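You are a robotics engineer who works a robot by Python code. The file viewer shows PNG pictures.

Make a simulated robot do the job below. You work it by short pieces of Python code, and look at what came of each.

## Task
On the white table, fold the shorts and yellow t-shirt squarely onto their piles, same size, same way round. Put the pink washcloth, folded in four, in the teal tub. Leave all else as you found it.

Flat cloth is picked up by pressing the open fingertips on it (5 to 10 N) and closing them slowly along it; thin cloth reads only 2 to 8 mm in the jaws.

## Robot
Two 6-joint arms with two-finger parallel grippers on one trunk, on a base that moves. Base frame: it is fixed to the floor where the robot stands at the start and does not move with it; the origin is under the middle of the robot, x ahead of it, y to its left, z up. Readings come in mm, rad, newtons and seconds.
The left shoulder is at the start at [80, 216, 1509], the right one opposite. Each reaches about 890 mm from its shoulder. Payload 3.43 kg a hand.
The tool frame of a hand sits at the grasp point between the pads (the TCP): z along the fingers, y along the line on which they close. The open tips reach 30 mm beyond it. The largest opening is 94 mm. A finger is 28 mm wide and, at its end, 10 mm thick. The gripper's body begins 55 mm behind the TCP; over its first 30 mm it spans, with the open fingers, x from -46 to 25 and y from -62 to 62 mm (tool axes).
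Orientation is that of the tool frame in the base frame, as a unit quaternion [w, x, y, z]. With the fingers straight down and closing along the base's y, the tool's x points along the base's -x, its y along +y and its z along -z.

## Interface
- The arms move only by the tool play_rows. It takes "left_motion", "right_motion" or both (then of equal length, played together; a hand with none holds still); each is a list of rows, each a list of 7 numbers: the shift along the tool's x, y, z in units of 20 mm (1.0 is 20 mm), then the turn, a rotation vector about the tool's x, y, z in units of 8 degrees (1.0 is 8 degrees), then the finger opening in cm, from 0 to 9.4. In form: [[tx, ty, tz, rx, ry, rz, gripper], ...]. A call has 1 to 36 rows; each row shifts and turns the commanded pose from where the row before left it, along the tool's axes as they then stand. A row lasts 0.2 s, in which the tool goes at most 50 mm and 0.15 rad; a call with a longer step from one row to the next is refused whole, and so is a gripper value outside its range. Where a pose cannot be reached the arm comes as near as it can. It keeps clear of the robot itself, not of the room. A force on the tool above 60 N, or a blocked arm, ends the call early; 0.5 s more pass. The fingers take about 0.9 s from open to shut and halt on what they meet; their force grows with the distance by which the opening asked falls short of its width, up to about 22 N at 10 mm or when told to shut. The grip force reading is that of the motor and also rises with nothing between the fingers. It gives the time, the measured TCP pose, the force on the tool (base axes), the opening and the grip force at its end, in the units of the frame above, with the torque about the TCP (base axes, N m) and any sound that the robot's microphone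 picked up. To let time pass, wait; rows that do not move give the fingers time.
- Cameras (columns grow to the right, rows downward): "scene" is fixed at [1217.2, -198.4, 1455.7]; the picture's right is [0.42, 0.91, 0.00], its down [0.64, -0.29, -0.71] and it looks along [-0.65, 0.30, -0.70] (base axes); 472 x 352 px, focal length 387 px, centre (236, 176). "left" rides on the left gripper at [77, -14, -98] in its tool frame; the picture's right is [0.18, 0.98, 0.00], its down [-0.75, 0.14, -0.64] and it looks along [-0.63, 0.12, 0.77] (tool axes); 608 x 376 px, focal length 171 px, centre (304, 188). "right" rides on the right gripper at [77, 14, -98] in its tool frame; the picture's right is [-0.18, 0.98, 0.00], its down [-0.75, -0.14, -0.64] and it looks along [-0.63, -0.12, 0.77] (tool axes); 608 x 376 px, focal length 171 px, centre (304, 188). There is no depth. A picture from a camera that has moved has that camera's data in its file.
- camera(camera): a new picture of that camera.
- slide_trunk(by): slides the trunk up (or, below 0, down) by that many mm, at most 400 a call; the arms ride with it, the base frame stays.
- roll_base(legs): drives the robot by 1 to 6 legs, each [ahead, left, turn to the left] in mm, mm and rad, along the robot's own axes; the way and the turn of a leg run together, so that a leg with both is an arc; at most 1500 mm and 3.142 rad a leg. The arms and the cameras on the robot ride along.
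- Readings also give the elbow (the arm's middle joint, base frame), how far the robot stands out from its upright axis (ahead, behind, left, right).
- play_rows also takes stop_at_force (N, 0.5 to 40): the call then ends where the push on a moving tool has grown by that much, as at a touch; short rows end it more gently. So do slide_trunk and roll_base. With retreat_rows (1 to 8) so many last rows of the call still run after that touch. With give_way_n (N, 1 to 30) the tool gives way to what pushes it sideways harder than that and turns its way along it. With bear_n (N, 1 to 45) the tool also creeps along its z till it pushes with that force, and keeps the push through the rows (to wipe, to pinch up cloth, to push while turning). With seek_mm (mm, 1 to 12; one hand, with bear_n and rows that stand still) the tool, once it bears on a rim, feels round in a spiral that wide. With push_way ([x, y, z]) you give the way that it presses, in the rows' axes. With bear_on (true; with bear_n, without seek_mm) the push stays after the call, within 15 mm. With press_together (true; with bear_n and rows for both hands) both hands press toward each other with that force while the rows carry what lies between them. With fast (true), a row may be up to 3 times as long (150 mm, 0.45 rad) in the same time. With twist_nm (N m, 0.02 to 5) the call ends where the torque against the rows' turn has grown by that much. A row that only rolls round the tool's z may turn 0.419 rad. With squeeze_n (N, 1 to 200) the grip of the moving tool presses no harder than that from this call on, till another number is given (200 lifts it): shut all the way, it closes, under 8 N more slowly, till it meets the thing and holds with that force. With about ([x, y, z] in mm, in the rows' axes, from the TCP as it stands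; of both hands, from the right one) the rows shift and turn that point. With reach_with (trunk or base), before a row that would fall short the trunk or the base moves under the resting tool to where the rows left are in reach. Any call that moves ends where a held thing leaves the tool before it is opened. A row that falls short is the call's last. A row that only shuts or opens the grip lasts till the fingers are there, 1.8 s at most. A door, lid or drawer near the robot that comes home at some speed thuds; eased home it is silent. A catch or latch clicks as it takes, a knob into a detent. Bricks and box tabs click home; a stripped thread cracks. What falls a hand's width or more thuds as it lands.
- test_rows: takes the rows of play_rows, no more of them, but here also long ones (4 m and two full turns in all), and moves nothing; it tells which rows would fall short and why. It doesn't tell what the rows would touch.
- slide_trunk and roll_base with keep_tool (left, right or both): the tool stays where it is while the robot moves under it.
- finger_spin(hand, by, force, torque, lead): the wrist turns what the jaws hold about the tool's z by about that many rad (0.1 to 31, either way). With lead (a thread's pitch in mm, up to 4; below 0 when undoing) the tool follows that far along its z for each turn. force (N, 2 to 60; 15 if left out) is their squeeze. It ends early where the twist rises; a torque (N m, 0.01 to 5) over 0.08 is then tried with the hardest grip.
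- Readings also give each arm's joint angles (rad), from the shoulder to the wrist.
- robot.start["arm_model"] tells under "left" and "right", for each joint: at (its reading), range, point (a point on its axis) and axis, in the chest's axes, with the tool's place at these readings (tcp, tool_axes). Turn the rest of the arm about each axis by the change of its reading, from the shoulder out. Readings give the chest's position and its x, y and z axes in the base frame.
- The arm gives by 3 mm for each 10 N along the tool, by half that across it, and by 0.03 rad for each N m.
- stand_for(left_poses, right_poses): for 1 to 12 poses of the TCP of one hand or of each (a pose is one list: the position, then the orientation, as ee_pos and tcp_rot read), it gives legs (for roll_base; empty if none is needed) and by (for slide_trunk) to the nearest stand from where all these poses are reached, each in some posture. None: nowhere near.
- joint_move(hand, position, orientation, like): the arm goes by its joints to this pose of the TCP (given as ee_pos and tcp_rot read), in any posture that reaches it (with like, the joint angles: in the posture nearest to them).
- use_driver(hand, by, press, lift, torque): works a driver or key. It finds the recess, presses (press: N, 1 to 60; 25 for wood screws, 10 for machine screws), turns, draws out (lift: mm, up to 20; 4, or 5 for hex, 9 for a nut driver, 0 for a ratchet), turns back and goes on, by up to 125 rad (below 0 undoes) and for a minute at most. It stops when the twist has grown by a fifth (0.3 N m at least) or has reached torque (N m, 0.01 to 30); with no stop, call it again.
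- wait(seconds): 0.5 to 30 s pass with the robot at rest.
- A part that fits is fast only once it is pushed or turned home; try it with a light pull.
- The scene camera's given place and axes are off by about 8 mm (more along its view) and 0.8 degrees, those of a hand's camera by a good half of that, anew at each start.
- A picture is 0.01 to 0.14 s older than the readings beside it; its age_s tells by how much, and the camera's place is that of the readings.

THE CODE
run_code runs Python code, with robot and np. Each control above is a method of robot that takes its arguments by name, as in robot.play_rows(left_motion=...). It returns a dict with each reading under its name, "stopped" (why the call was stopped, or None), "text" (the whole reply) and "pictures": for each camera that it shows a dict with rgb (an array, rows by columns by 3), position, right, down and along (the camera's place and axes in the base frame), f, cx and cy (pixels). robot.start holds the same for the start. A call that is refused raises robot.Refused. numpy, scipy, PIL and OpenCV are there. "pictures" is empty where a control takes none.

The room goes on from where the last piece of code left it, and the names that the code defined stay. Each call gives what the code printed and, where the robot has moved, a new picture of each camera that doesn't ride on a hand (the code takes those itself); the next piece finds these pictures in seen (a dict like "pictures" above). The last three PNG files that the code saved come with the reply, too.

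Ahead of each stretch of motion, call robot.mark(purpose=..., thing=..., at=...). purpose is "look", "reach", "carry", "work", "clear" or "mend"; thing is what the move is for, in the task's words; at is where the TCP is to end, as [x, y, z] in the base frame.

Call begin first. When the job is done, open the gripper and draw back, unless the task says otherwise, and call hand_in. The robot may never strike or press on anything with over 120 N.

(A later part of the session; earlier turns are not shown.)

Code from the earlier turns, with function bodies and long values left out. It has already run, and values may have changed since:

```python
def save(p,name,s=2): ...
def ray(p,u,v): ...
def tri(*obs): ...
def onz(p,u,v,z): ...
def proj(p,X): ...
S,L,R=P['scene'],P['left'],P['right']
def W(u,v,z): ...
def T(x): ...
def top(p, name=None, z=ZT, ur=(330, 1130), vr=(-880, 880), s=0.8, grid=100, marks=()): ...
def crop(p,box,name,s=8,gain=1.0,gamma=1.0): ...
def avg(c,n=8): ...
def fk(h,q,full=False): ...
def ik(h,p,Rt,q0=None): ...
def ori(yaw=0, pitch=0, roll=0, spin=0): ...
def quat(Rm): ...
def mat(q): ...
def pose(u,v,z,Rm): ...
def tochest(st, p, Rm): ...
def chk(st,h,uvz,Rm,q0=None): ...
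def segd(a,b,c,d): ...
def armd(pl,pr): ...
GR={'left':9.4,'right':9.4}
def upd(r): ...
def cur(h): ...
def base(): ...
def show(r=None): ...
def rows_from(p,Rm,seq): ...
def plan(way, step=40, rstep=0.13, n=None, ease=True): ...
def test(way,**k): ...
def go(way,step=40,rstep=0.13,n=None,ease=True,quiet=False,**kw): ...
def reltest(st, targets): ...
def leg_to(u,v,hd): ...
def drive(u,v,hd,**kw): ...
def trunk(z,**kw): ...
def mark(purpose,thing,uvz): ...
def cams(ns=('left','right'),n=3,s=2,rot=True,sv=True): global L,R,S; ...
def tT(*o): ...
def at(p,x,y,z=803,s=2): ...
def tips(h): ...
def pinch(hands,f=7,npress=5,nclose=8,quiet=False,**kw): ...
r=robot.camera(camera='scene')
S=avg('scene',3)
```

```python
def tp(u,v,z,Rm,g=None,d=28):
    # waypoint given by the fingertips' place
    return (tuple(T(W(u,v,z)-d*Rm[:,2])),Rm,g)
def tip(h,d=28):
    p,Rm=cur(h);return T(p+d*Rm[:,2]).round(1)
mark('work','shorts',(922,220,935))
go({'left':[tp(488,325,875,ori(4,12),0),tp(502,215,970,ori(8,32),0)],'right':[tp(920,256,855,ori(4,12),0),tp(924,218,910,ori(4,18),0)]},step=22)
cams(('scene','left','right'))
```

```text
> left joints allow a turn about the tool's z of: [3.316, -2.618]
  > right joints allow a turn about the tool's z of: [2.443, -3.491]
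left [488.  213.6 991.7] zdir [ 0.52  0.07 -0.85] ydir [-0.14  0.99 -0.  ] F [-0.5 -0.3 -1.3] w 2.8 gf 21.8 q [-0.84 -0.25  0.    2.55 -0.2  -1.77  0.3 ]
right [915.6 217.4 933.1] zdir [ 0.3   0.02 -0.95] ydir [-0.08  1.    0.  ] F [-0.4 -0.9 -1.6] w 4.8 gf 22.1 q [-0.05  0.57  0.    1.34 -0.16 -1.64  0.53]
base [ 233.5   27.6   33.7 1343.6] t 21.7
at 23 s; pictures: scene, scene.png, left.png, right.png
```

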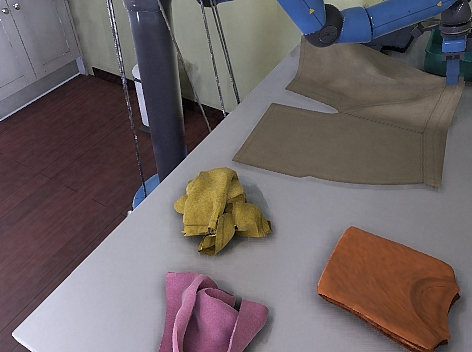

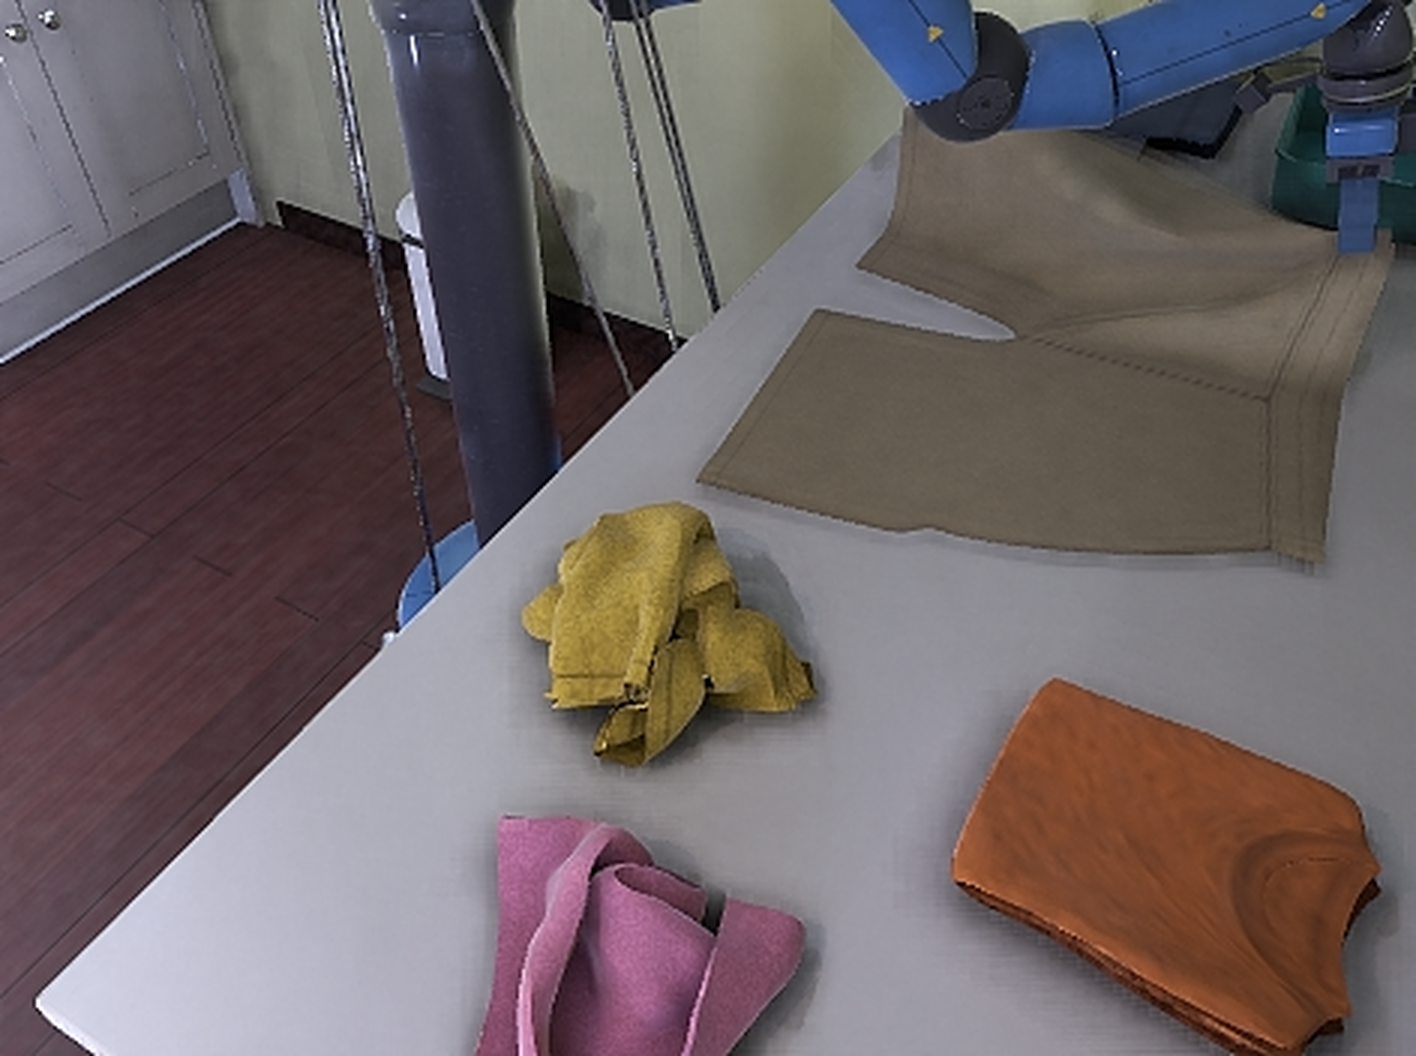

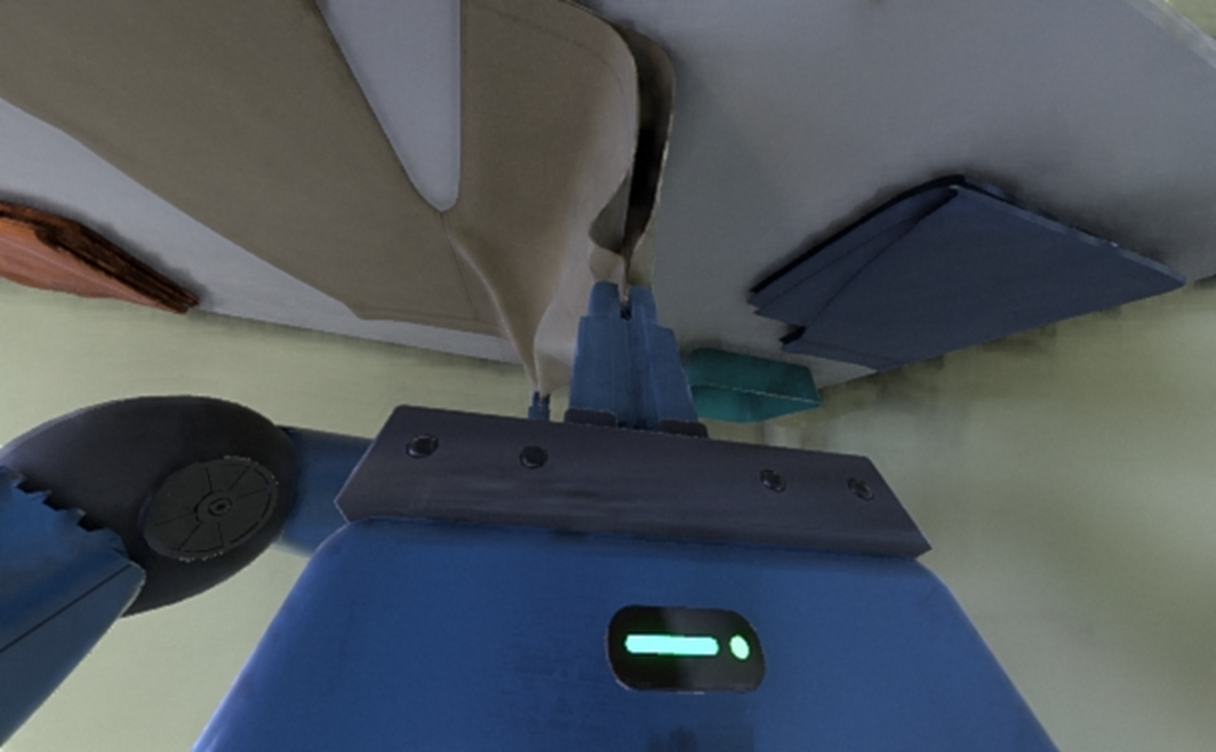

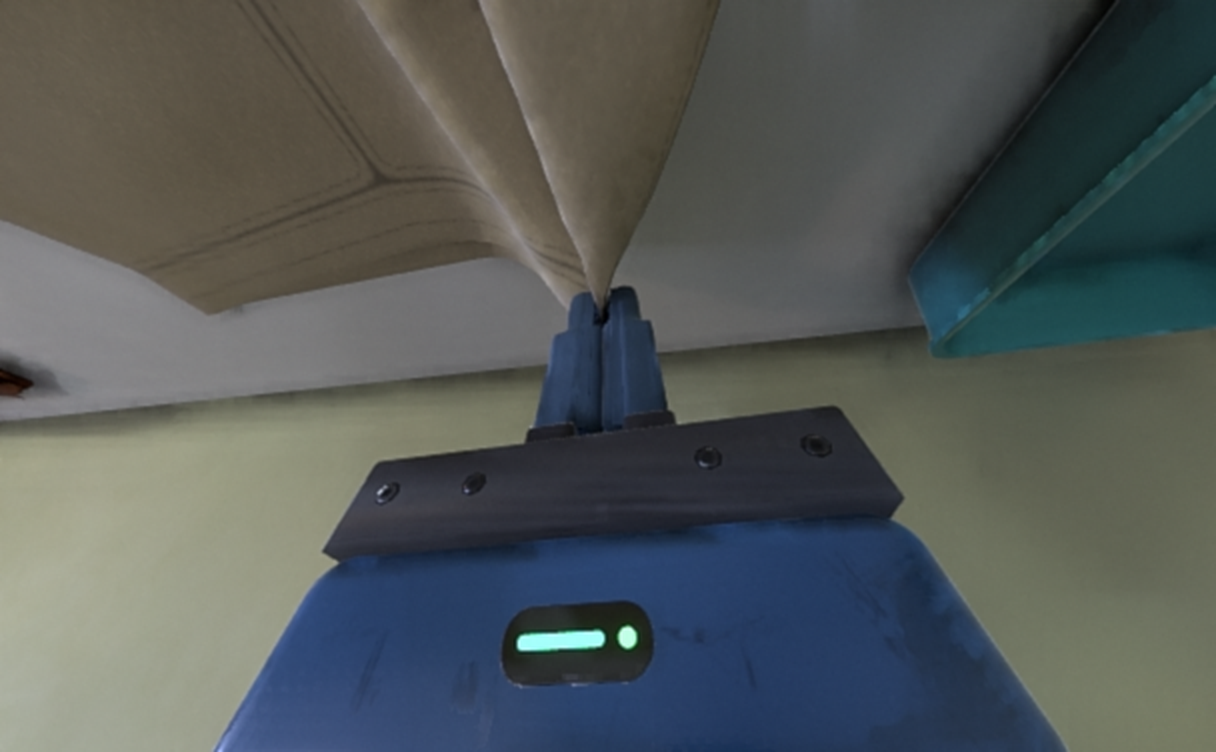

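```python
cl,cr=cur('left'),cur('right')
for bv,dv in [(-370,-225),(-340,-225),(-320,-230)]:
    st=(240,bv,33.7,1343)
    print(bv,reltest(st,{'right':[(tuple(T(cr[0])+[7,dv,0]),cr[1])],'left':[(tuple(T(cl[0])+[7,dv,0]),cl[1])]}))
    for pn in (5,20):
      print('   end',pn,reltest(st,{'right':[tp(944,-66,815,ori(4,22))[:2]],'left':[tp(533,-223,815,ori(4,pn))[:2]]}))
```

```text
-370 right hand would fall short: row 1 (row 1: the arm is stretched; short by 10.0 mm and 0.0 rad; the last pose is in reach with the trunk moved by -50.0 mm; with reach_with the robot looks for a place from which the rows are in reach)
   end 5 every row is in reach
   end 20 every row is in reach
-340 every row is in reach
   end 5 every row is in reach
   end 20 every row is in reach
-320 every row is in reach
   end 5 every row is in reach
   end 20 every row is in reach
at 23 s; pictures: scene
```

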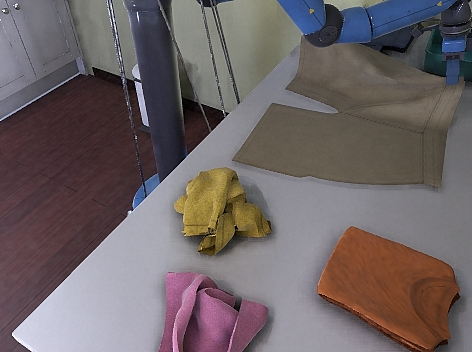

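```python
for bv in (-290,-260,-230,-200):
    st=(238,bv,33.7,1343)
    for pn in (0,10):
      print(bv,pn,reltest(st,{'right':[tp(944,-66,815,ori(4,15))[:2]],'left':[tp(533,-223,815,ori(4,pn))[:2]]})[:150])
```

```text
-290 0 left hand would fall short: row 1 (row 1: the arm would meet the robot's body; short by 33.0 mm and 0.105 rad; no clear posture reaches the last pose 
-290 10 left hand would fall short: row 1 (row 1: the arm would meet the robot's body; short by 30.0 mm and 0.052 rad; no clear posture reaches the last pose 
-260 0 left hand would fall short: row 1 (row 1: the arm would meet the robot's body; short by 55.0 mm and 0.14 rad; no clear posture reaches the last pose f
-260 10 left hand would fall short: row 1 (row 1: the arm would meet the robot's body; short by 98.0 mm and 0.175 rad; no clear posture reaches the last pose 
-230 0 left hand would fall short: row 1 (row 1: the arm would meet the robot's body; short by 119.0 mm and 0.279 rad; no clear posture reaches the last pose
-230 10 left hand would fall short: row 1 (row 1: the arm would meet the robot's body; short by 138.0 mm and 0.227 rad; no clear posture reaches the last pose
-200 0 left hand would fall short: row 1 (row 1: the arm would meet the robot's body; short by 162.0 mm and 0.349 rad; no clear posture reaches the last pose
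-200 10 left hand would fall short: row 1 (row 1: the arm would meet the robot's body; short by 170.0 mm and 0.244 rad; no clear posture reaches the last pose
at 23 s; pictures: scene
```

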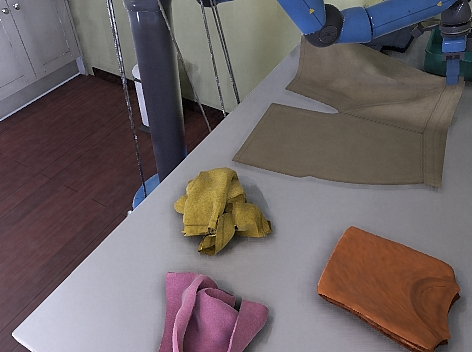

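```python
mark('work','shorts',(925,-8,933))
drive(242,-198,33.7)
drive(242,-345,33.7,keep_tool='both')
cams(('scene','left','right'))
print(tip('left'),tip('right'))
```

```text
left [496.7 -14.  991.4] zdir [ 0.52  0.07 -0.85] ydir [-0.13  0.99 -0.  ] F [ 0.2  0.6 -1.3] w 2.8 gf 21.8 q [-0.84 -0.26  0.    2.55 -0.2  -1.77  0.3 ]
right [924.4 -11.4 932.8] zdir [ 0.3   0.02 -0.95] ydir [-0.07  1.    0.  ] F [ 0.  -0.3 -1.5] w 4.8 gf 22.7 q [-0.05  0.57  0.    1.33 -0.16 -1.64  0.53]
base [ 241.4 -198.9   33.5 1343.6] t 25.8
left [494.   -9.6 991. ] zdir [ 0.52  0.07 -0.85] ydir [-0.14  0.99 -0.  ] F [ 0.7 -1.6 -1.1] w 2.8 gf 21.8 q [-0.16 -0.21  0.    2.51  0.16 -1.76 -0.22]
right [922.1  -6.2 932.6] zdir [ 0.3   0.03 -0.95] ydir [-0.08  1.    0.  ] F [-1.4 -0.  -1.6] w 4.8 gf 22.0 q [-0.23  0.96  0.    0.61 -0.21 -1.34  0.76]
base [ 240.  -340.7   33.8 1343.6] t 29.6
[508.6  -7.6 967.2] [930.5  -5.4 905.9]
at 30 s; pictures: scene, scene.png, left.png, right.png
```

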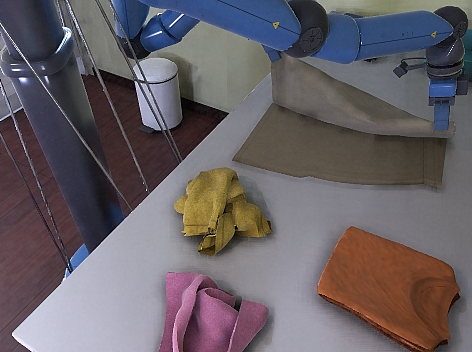

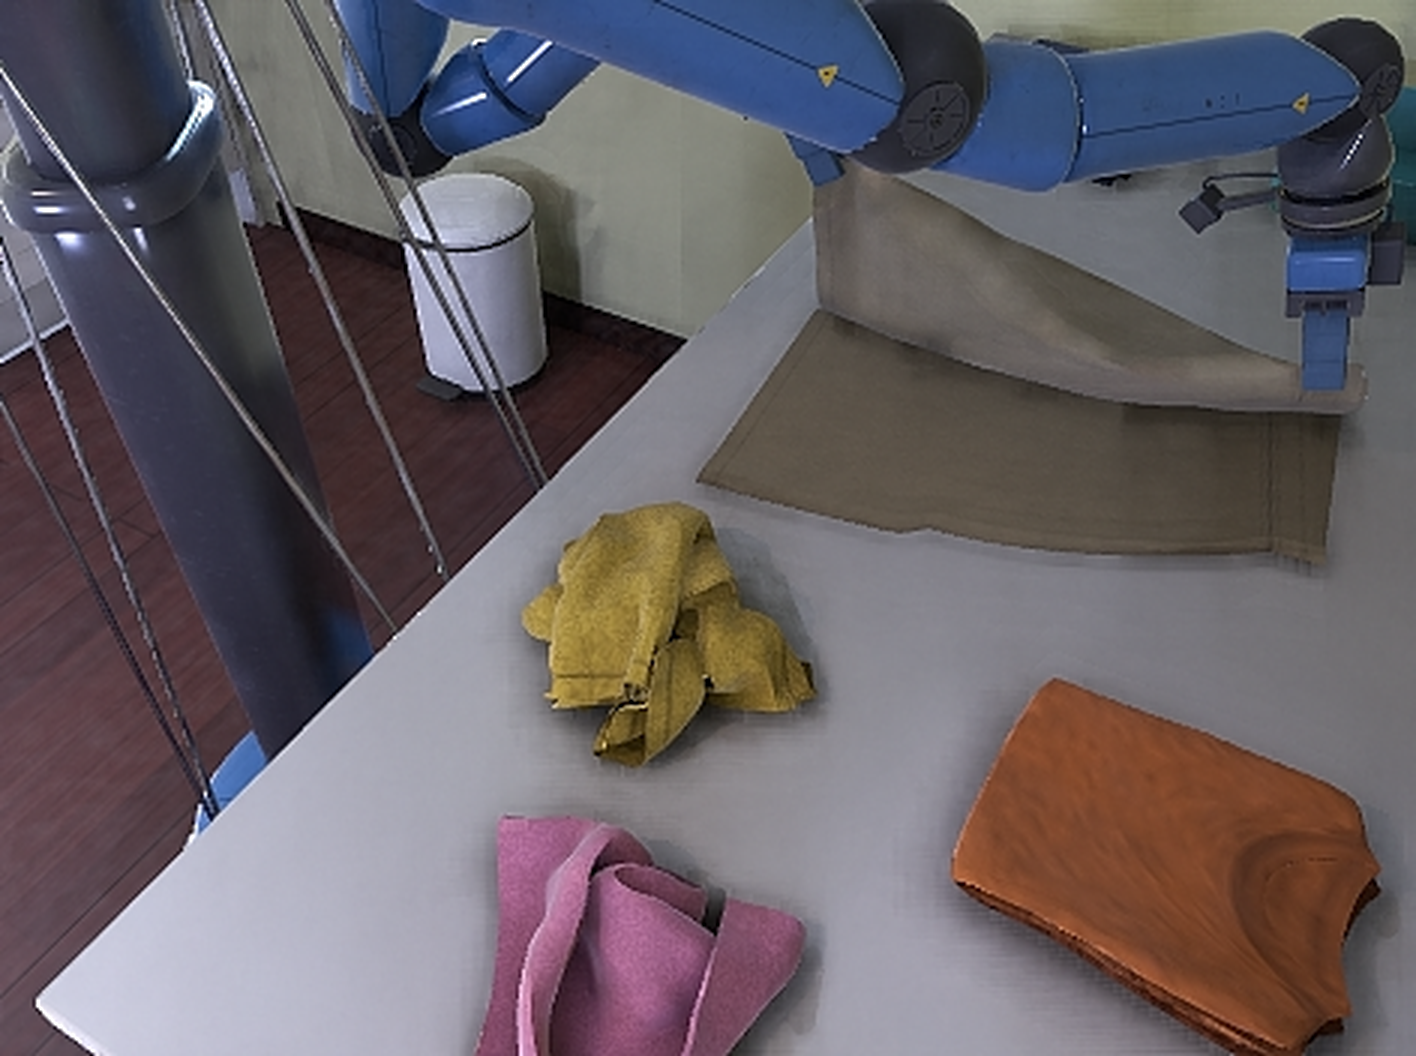

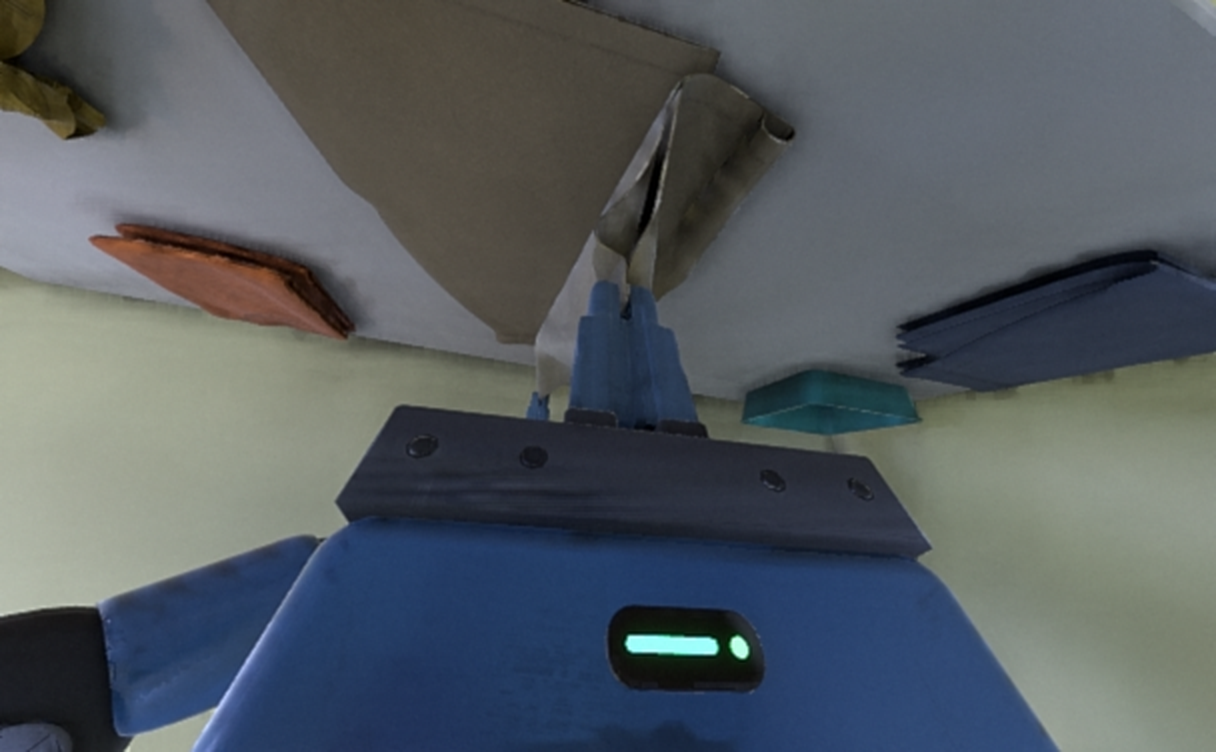

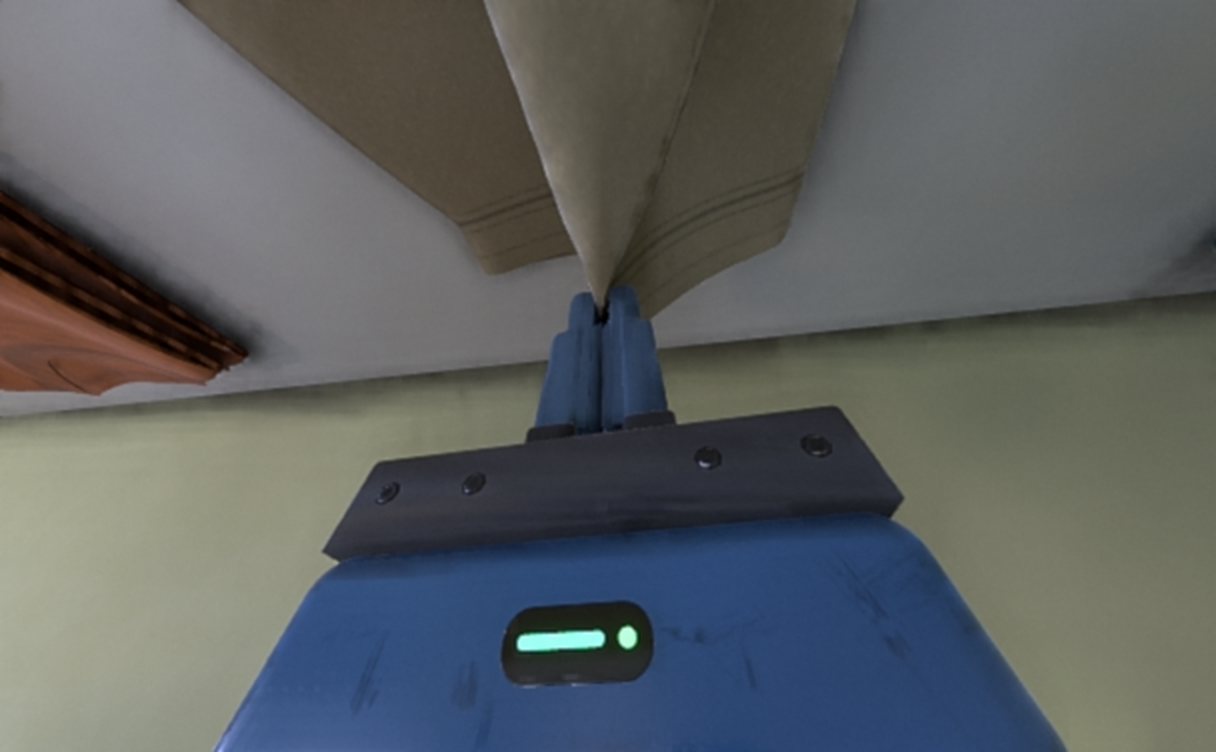

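```python
for rl in (0,10,20,30):
    print(rl,end=' ')
    test({'left':[tp(524,-140,925,ori(8,18,rl*.6)),tp(533,-228,818,ori(6,5,rl))],'right':[tp(941,-45,880,ori(5,15,22)),tp(948,-74,822,ori(6,8,40))]},step=22)
```

```text
0 15 rows: every row is in reach
10 15 rows: left hand would fall short: row 14, 15 (row 14: the arm would meet the robot's body; short by 14.0 mm and 0.017 rad; no clear posture reaches the last pose from here; it does with the base -71.0 mm ahead and 71.0 to the left; it does with the tool turned by [-0.192, -0.175, -0.017] rad about the base axes; with reach_with the robot looks for a place from which the rows are in reach)
20 15 rows: left hand would fall short: row 12, 13, 14, 15 (row 12: the arm would meet the robot's body; short by 15.0 mm and 0.035 rad; no clear posture reaches the last pose from here; it does with the base -100.0 mm ahead and 0.0 to the left; it does with the tool turned by [-0.192, -0.175, -0.017] rad about the base axes; with reach_with the robot looks for a place from which the rows are in reach)
30 16 rows: left hand would fall short: row 9, 11, 13, 14, 15, 16 (row 9: joint 5 at its end (1 is at the shoulder); short by 18.0 mm and 0.052 rad; no clear posture reaches the last pose from here; it does with the base -100.0 mm ahead and 0.0 to the left; it does with the tool turned by [-0.384, -0.349, -0.052] rad about the base axes; with reach_with the robot looks for a place from which the rows are in reach)
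at 30 s; pictures: scene
```

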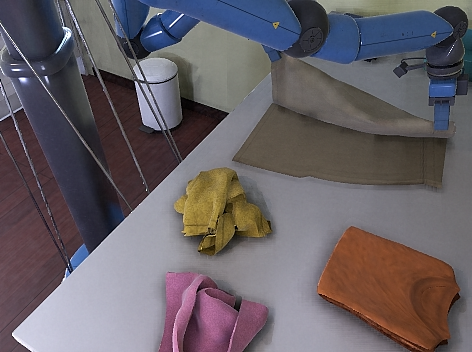

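```python
mark('work','shorts',(533,-228,846))
go({'left':[tp(524,-140,925,ori(8,18,0)),tp(533,-228,820,ori(6,5,0))],'right':[tp(941,-45,880,ori(5,15,22)),tp(948,-74,824,ori(6,8,40))]},step=22)
cams(('scene','left','right'))
```

```text
> left joints allow a turn about the tool's z of: [3.316, -2.443]
  > right joints allow a turn about the tool's z of: [2.793, -2.967]
left [ 530.9 -228.8  848. ] zdir [ 0.09  0.01 -1.  ] ydir [-0.11  0.99 -0.  ] F [0.7 2.4 0. ] w 2.8 gf 21.9 q [-0.92 -0.01  0.    1.92 -0.04 -1.83  0.43]
right [946.6 -93.3 845.3] zdir [ 0.04  0.65 -0.76] ydir [-0.17  0.75  0.64] F [1.7 1.1 0.5] w 4.4 gf 21.7 q [ 0.14  0.7   0.    0.7   0.69 -1.11  0.08]
base [ 240.3 -341.7   33.8 1343.6] t 33.3
at 33 s; pictures: scene, scene.png, left.png, right.png
```

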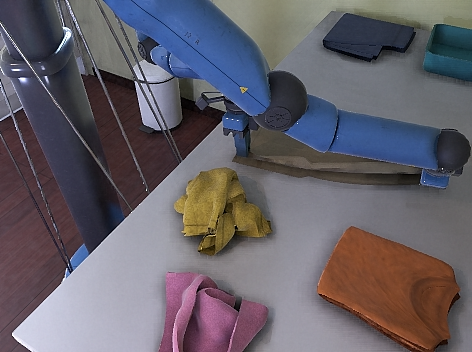

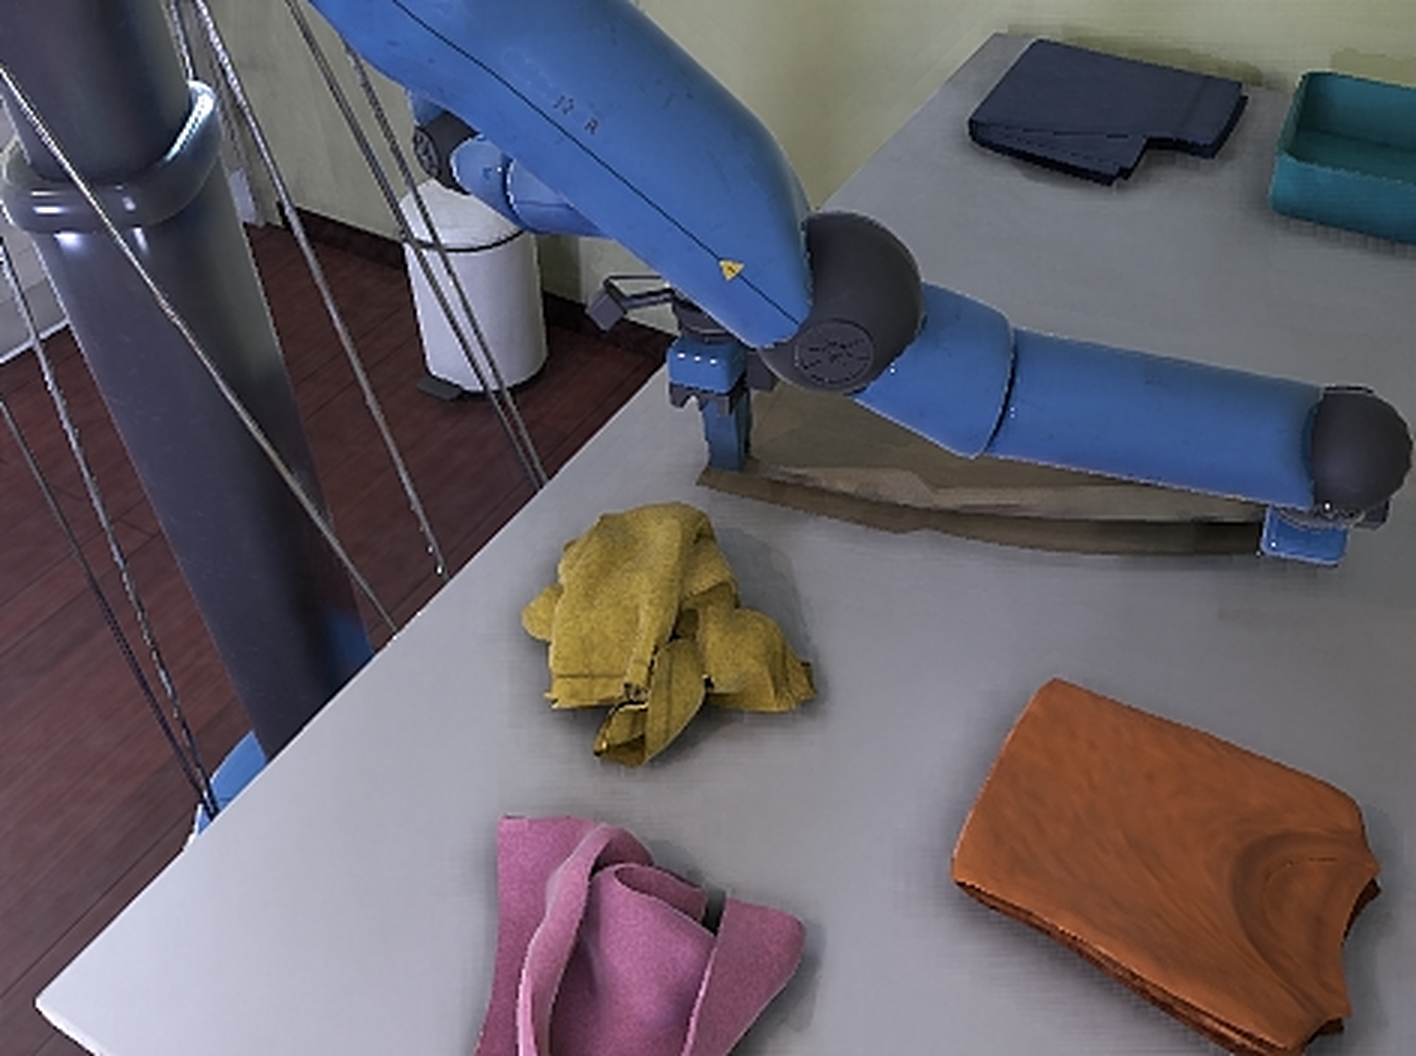

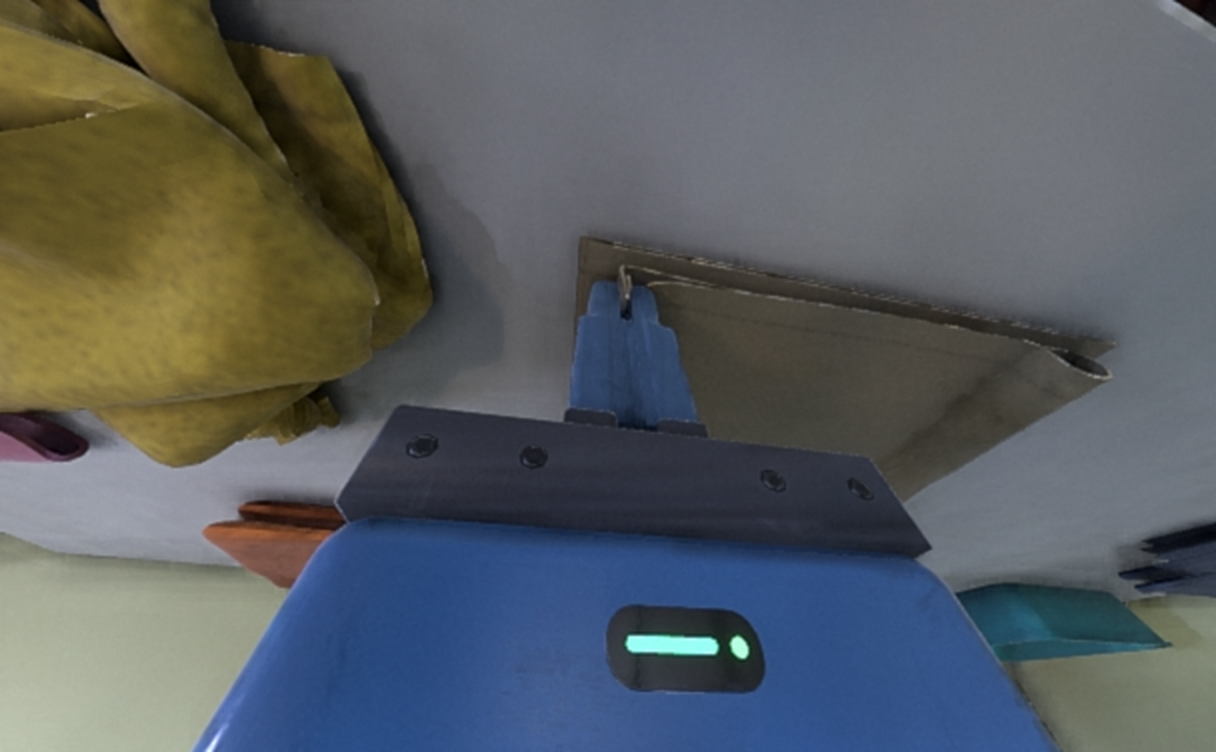

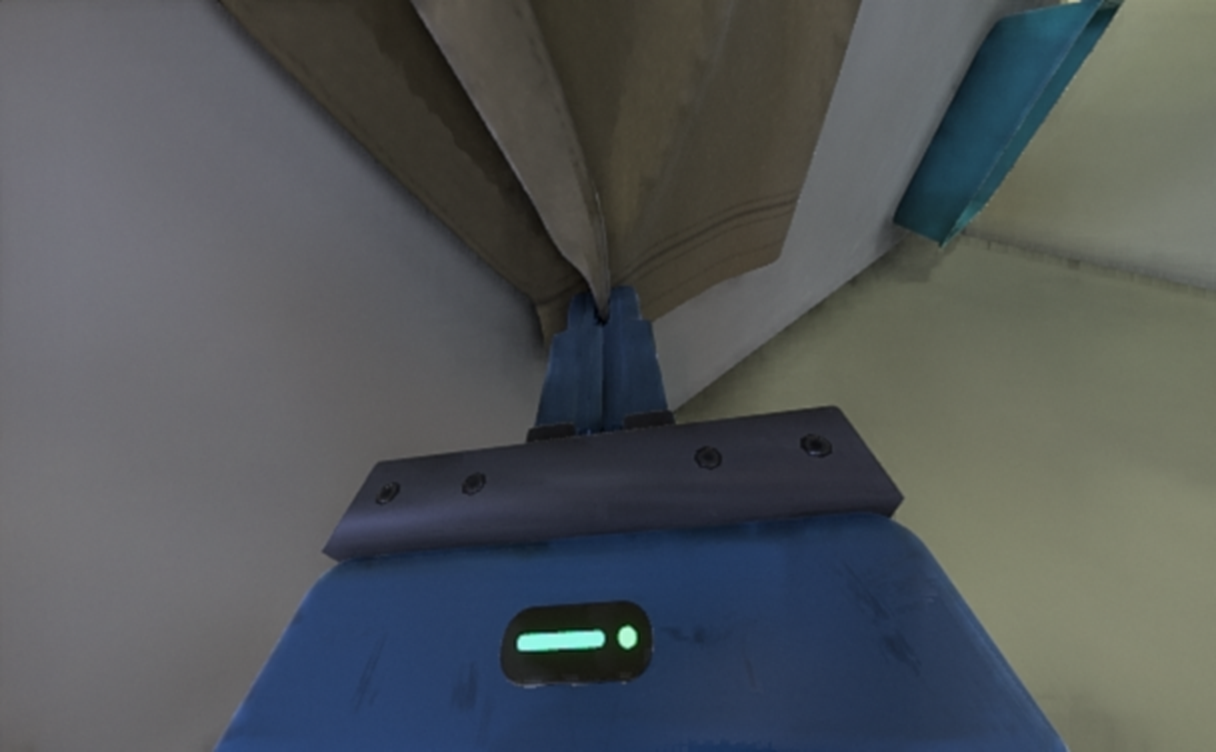

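```python
print(at(L,582,238,802),at(L,625,266,820),at(L,1115,343,802),at(L,1110,375,808),at(L,900,315,806),at(L,900,303,802))
print(at(R,540,305,803),at(R,545,348,808),at(R,778,260,810))
```

```text
[ 507.3 -248.   802. ] [ 504.9 -231.   820. ] [480.5  16.4 802. ] [493.7  28.7 808. ] [ 497.3 -101.8  806. ] [ 493.6 -102.8  802. ]
[936.9 -93.6 803. ] [954.7 -97.3 808. ] [974.4 107.2 810. ]
at 33 s; pictures: none, as the robot has not moved
```

```python
mark('clear','shorts',(540,-235,930))
go({'left':[tp(532,-233,816,ori(6,5,0),0),tp(532,-234,817,ori(6,5,0),3.0)],'right':[tp(947,-78,823,ori(6,8,40),0),tp(947,-79,824,ori(6,8,40),3.0)]},n=5,ease=False,quiet=True)
go({'left':[tp(533,-240,850,ori(6,5,0),3.5),tp(560,-200,920,ori(6,10,0),4)],'right':[tp(945,-105,850,ori(6,8,35),3.5),tp(900,-130,930,ori(6,15,10),4)]},step=30)
cams(('scene','left','right'))
```

```text
> left hand out of reach, approached as far as the arm can: row 5 (row 5: joint 5 at its end (1 is at the shoulder); short by 12.0 mm and 0.0 rad)
  > left joints allow a turn about the tool's z of: [3.316, -2.618]
  > right joints allow a turn about the tool's z of: [2.443, -3.316]
left [ 541.3 -226.5  920.2] zdir [ 0.14  0.01 -0.99] ydir [-0.1   0.99 -0.  ] F [0.1 0.3 0.7] w 38.8 gf 0.0 q [-0.92  0.06  0.    2.08 -0.06 -2.01  0.4 ]
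right [ 917.1 -134.4  930.7] zdir [ 0.18  0.32 -0.93] ydir [-0.16  0.94  0.3 ] F [-0.7  0.9 -0.8] w 38.4 gf 0.1 q [ 0.04  0.54  0.    1.36  0.18 -1.57  0.44]
base [ 240.6 -341.9   33.8 1343.6] t 36.3
at 36 s; pictures: scene, scene.png, left.png, right.png
```

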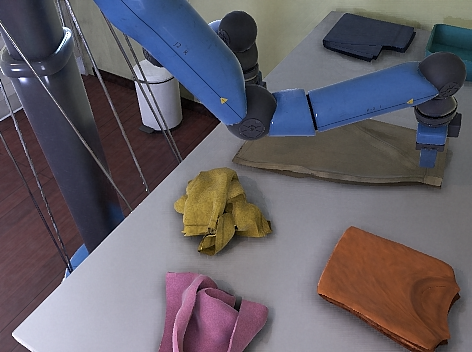

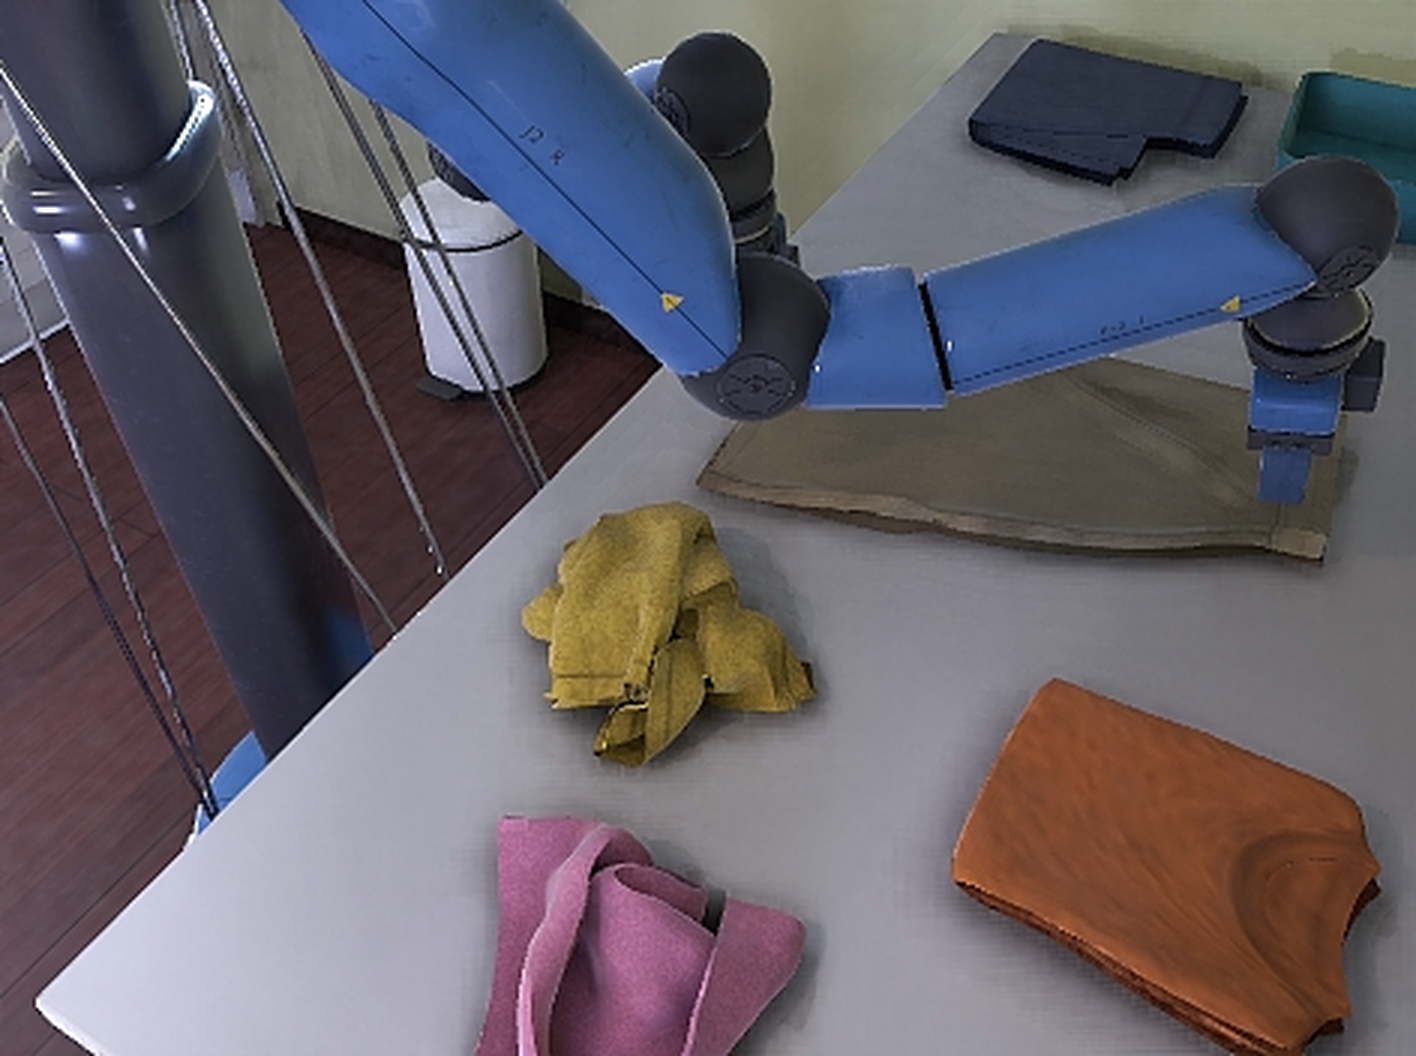

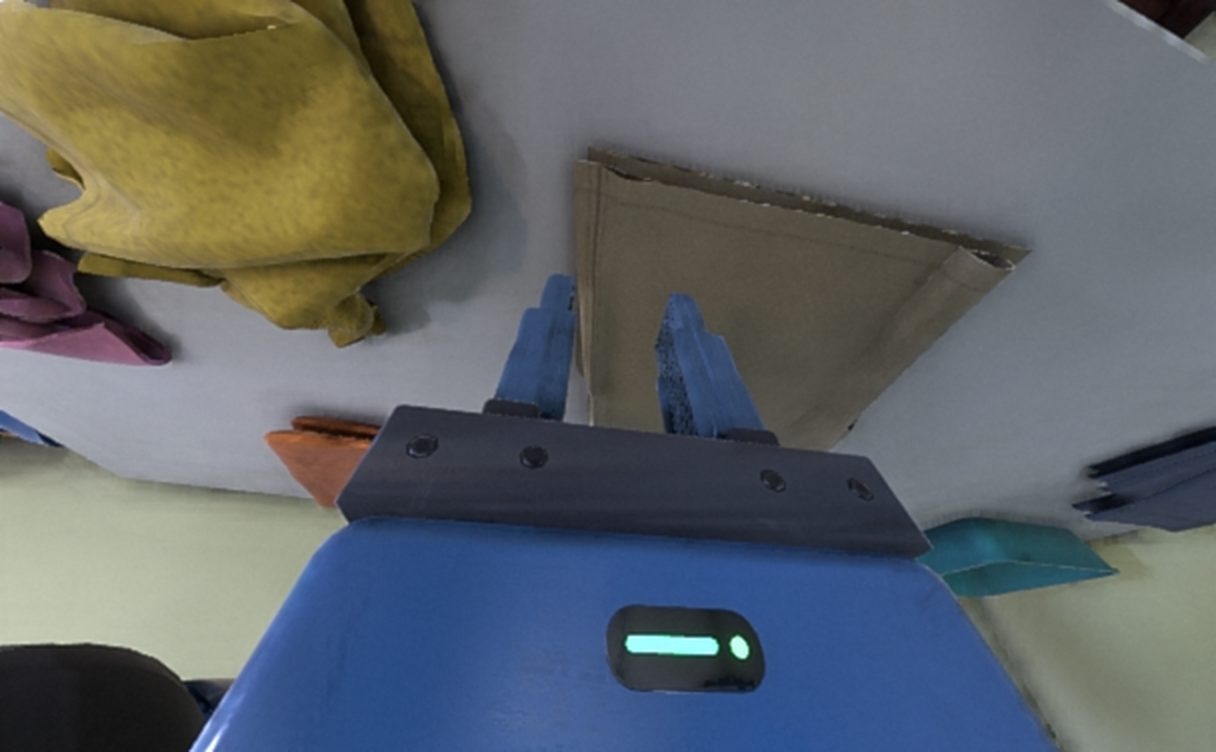

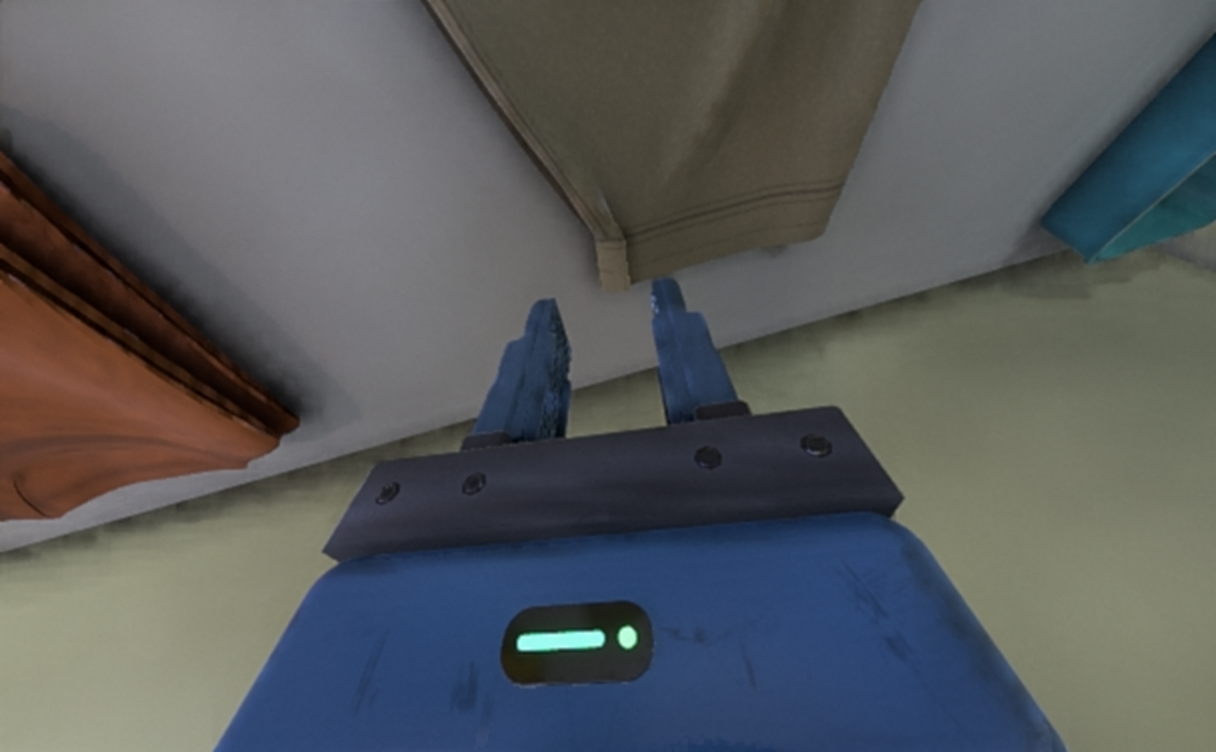

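```python
mark('reach','shorts',(700,-70,880))
drive(170,-70,0)
w={'left':[((693,35,885),ori(95),6.0)],'right':[((711,-170,885),ori(95),6.0)]}
test(w)
```

```text
left [ 484.4 -141.5  920.2] zdir [ 0.12 -0.07 -0.99] ydir [ 0.46  0.89 -0.  ] F [-0.2  0.5 -0.3] w 38.8 gf 0.0 q [-0.92  0.06  0.    2.08 -0.06 -2.01  0.4 ]
right [ 848.1 -274.   930.8] zdir [ 0.33  0.17 -0.93] ydir [0.38 0.87 0.3 ] F [ 0.8  0.1 -1.4] w 38.4 gf 0.0 q [ 0.04  0.54  0.    1.36  0.19 -1.57  0.44]
base [ 170.1  -70.1    0.  1343.6] t 38.9
19 rows: every row is in reach
at 39 s; pictures: scene
```

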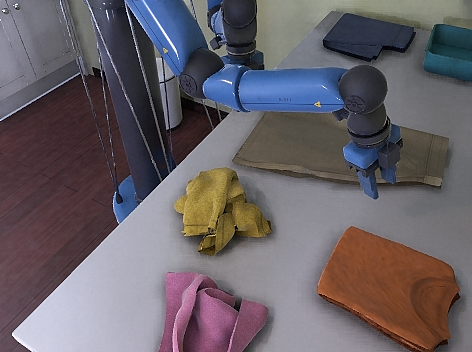

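```python
for st in [(120,380,15,1450),(100,400,10,1450),(100,400,10,1350),(60,400,15,1400),(60,380,20,1500)]:
    print(st)
    for (u,z,p) in [(780,1120,25),(630,990,35),(484,850,45)]:
        print('  ',u,reltest(st,{'left':[tp(u,668,z,ori(0,p,0,90))[:2]],'right':[tp(u,462,z,ori(0,p,0,90))[:2]]})[:170])
```

```text
(120, 380, 15, 1450)
   780 every row is in reach
   630 every row is in reach
   484 every row is in reach
(100, 400, 10, 1450)
   780 every row is in reach
   630 every row is in reach
   484 every row is in reach
(100, 400, 10, 1350)
   780 left hand would fall short: row 1 (row 1: joint 5 at its end (1 is at the shoulder); short by 471.0 mm and 1.78 rad; another posture of the arm reaches the last pose; wit
   630 every row is in reach
   484 every row is in reach
(60, 400, 15, 1400)
   780 every row is in reach
   630 every row is in reach
   484 every row is in reach
(60, 380, 20, 1500)
   780 every row is in reach
   630 every row is in reach
   484 every row is in reach
at 39 s; pictures: scene
```

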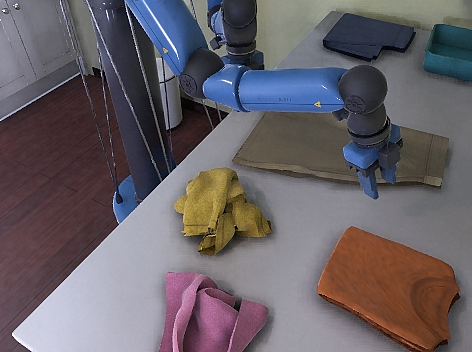

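```python
go(w)
cams(('scene','left','right'),sv=False)
top(S,'a.png',z=808,ur=(430,1030),vr=(-330,230),s=1.5,grid=50,marks=tips('left')+tips('right'))
top(L,'b.png',z=808,ur=(430,1030),vr=(-330,230),s=1.5,grid=50,marks=tips('left')+tips('right'))
top(R,'c.png',z=808,ur=(430,1030),vr=(-330,230),s=1.5,grid=50,marks=tips('left')+tips('right'));
```

```text
> left joints allow a turn about the tool's z of: [4.887, -1.047]
  > right joints allow a turn about the tool's z of: [4.363, -1.571]
left [692.8  34.6 885.1] zdir [-0.  0. -1.] ydir [-1.   -0.09  0.  ] F [ 0.2 -0.6  1.6] w 59.6 gf 0.1 q [-0.25  0.32  0.    1.62 -0.   -1.94  1.91]
right [ 711.1 -170.7  884.4] zdir [ 0.  0. -1.] ydir [-1.   -0.09 -0.  ] F [-0.   0.1 -0.3] w 59.6 gf 0.0 q [-0.24  0.36  0.    1.55  0.   -1.91 -1.41]
base [ 170.1  -70.6    0.  1343.6] t 43.2
at 43 s; pictures: scene, a.png, b.png, c.png
```

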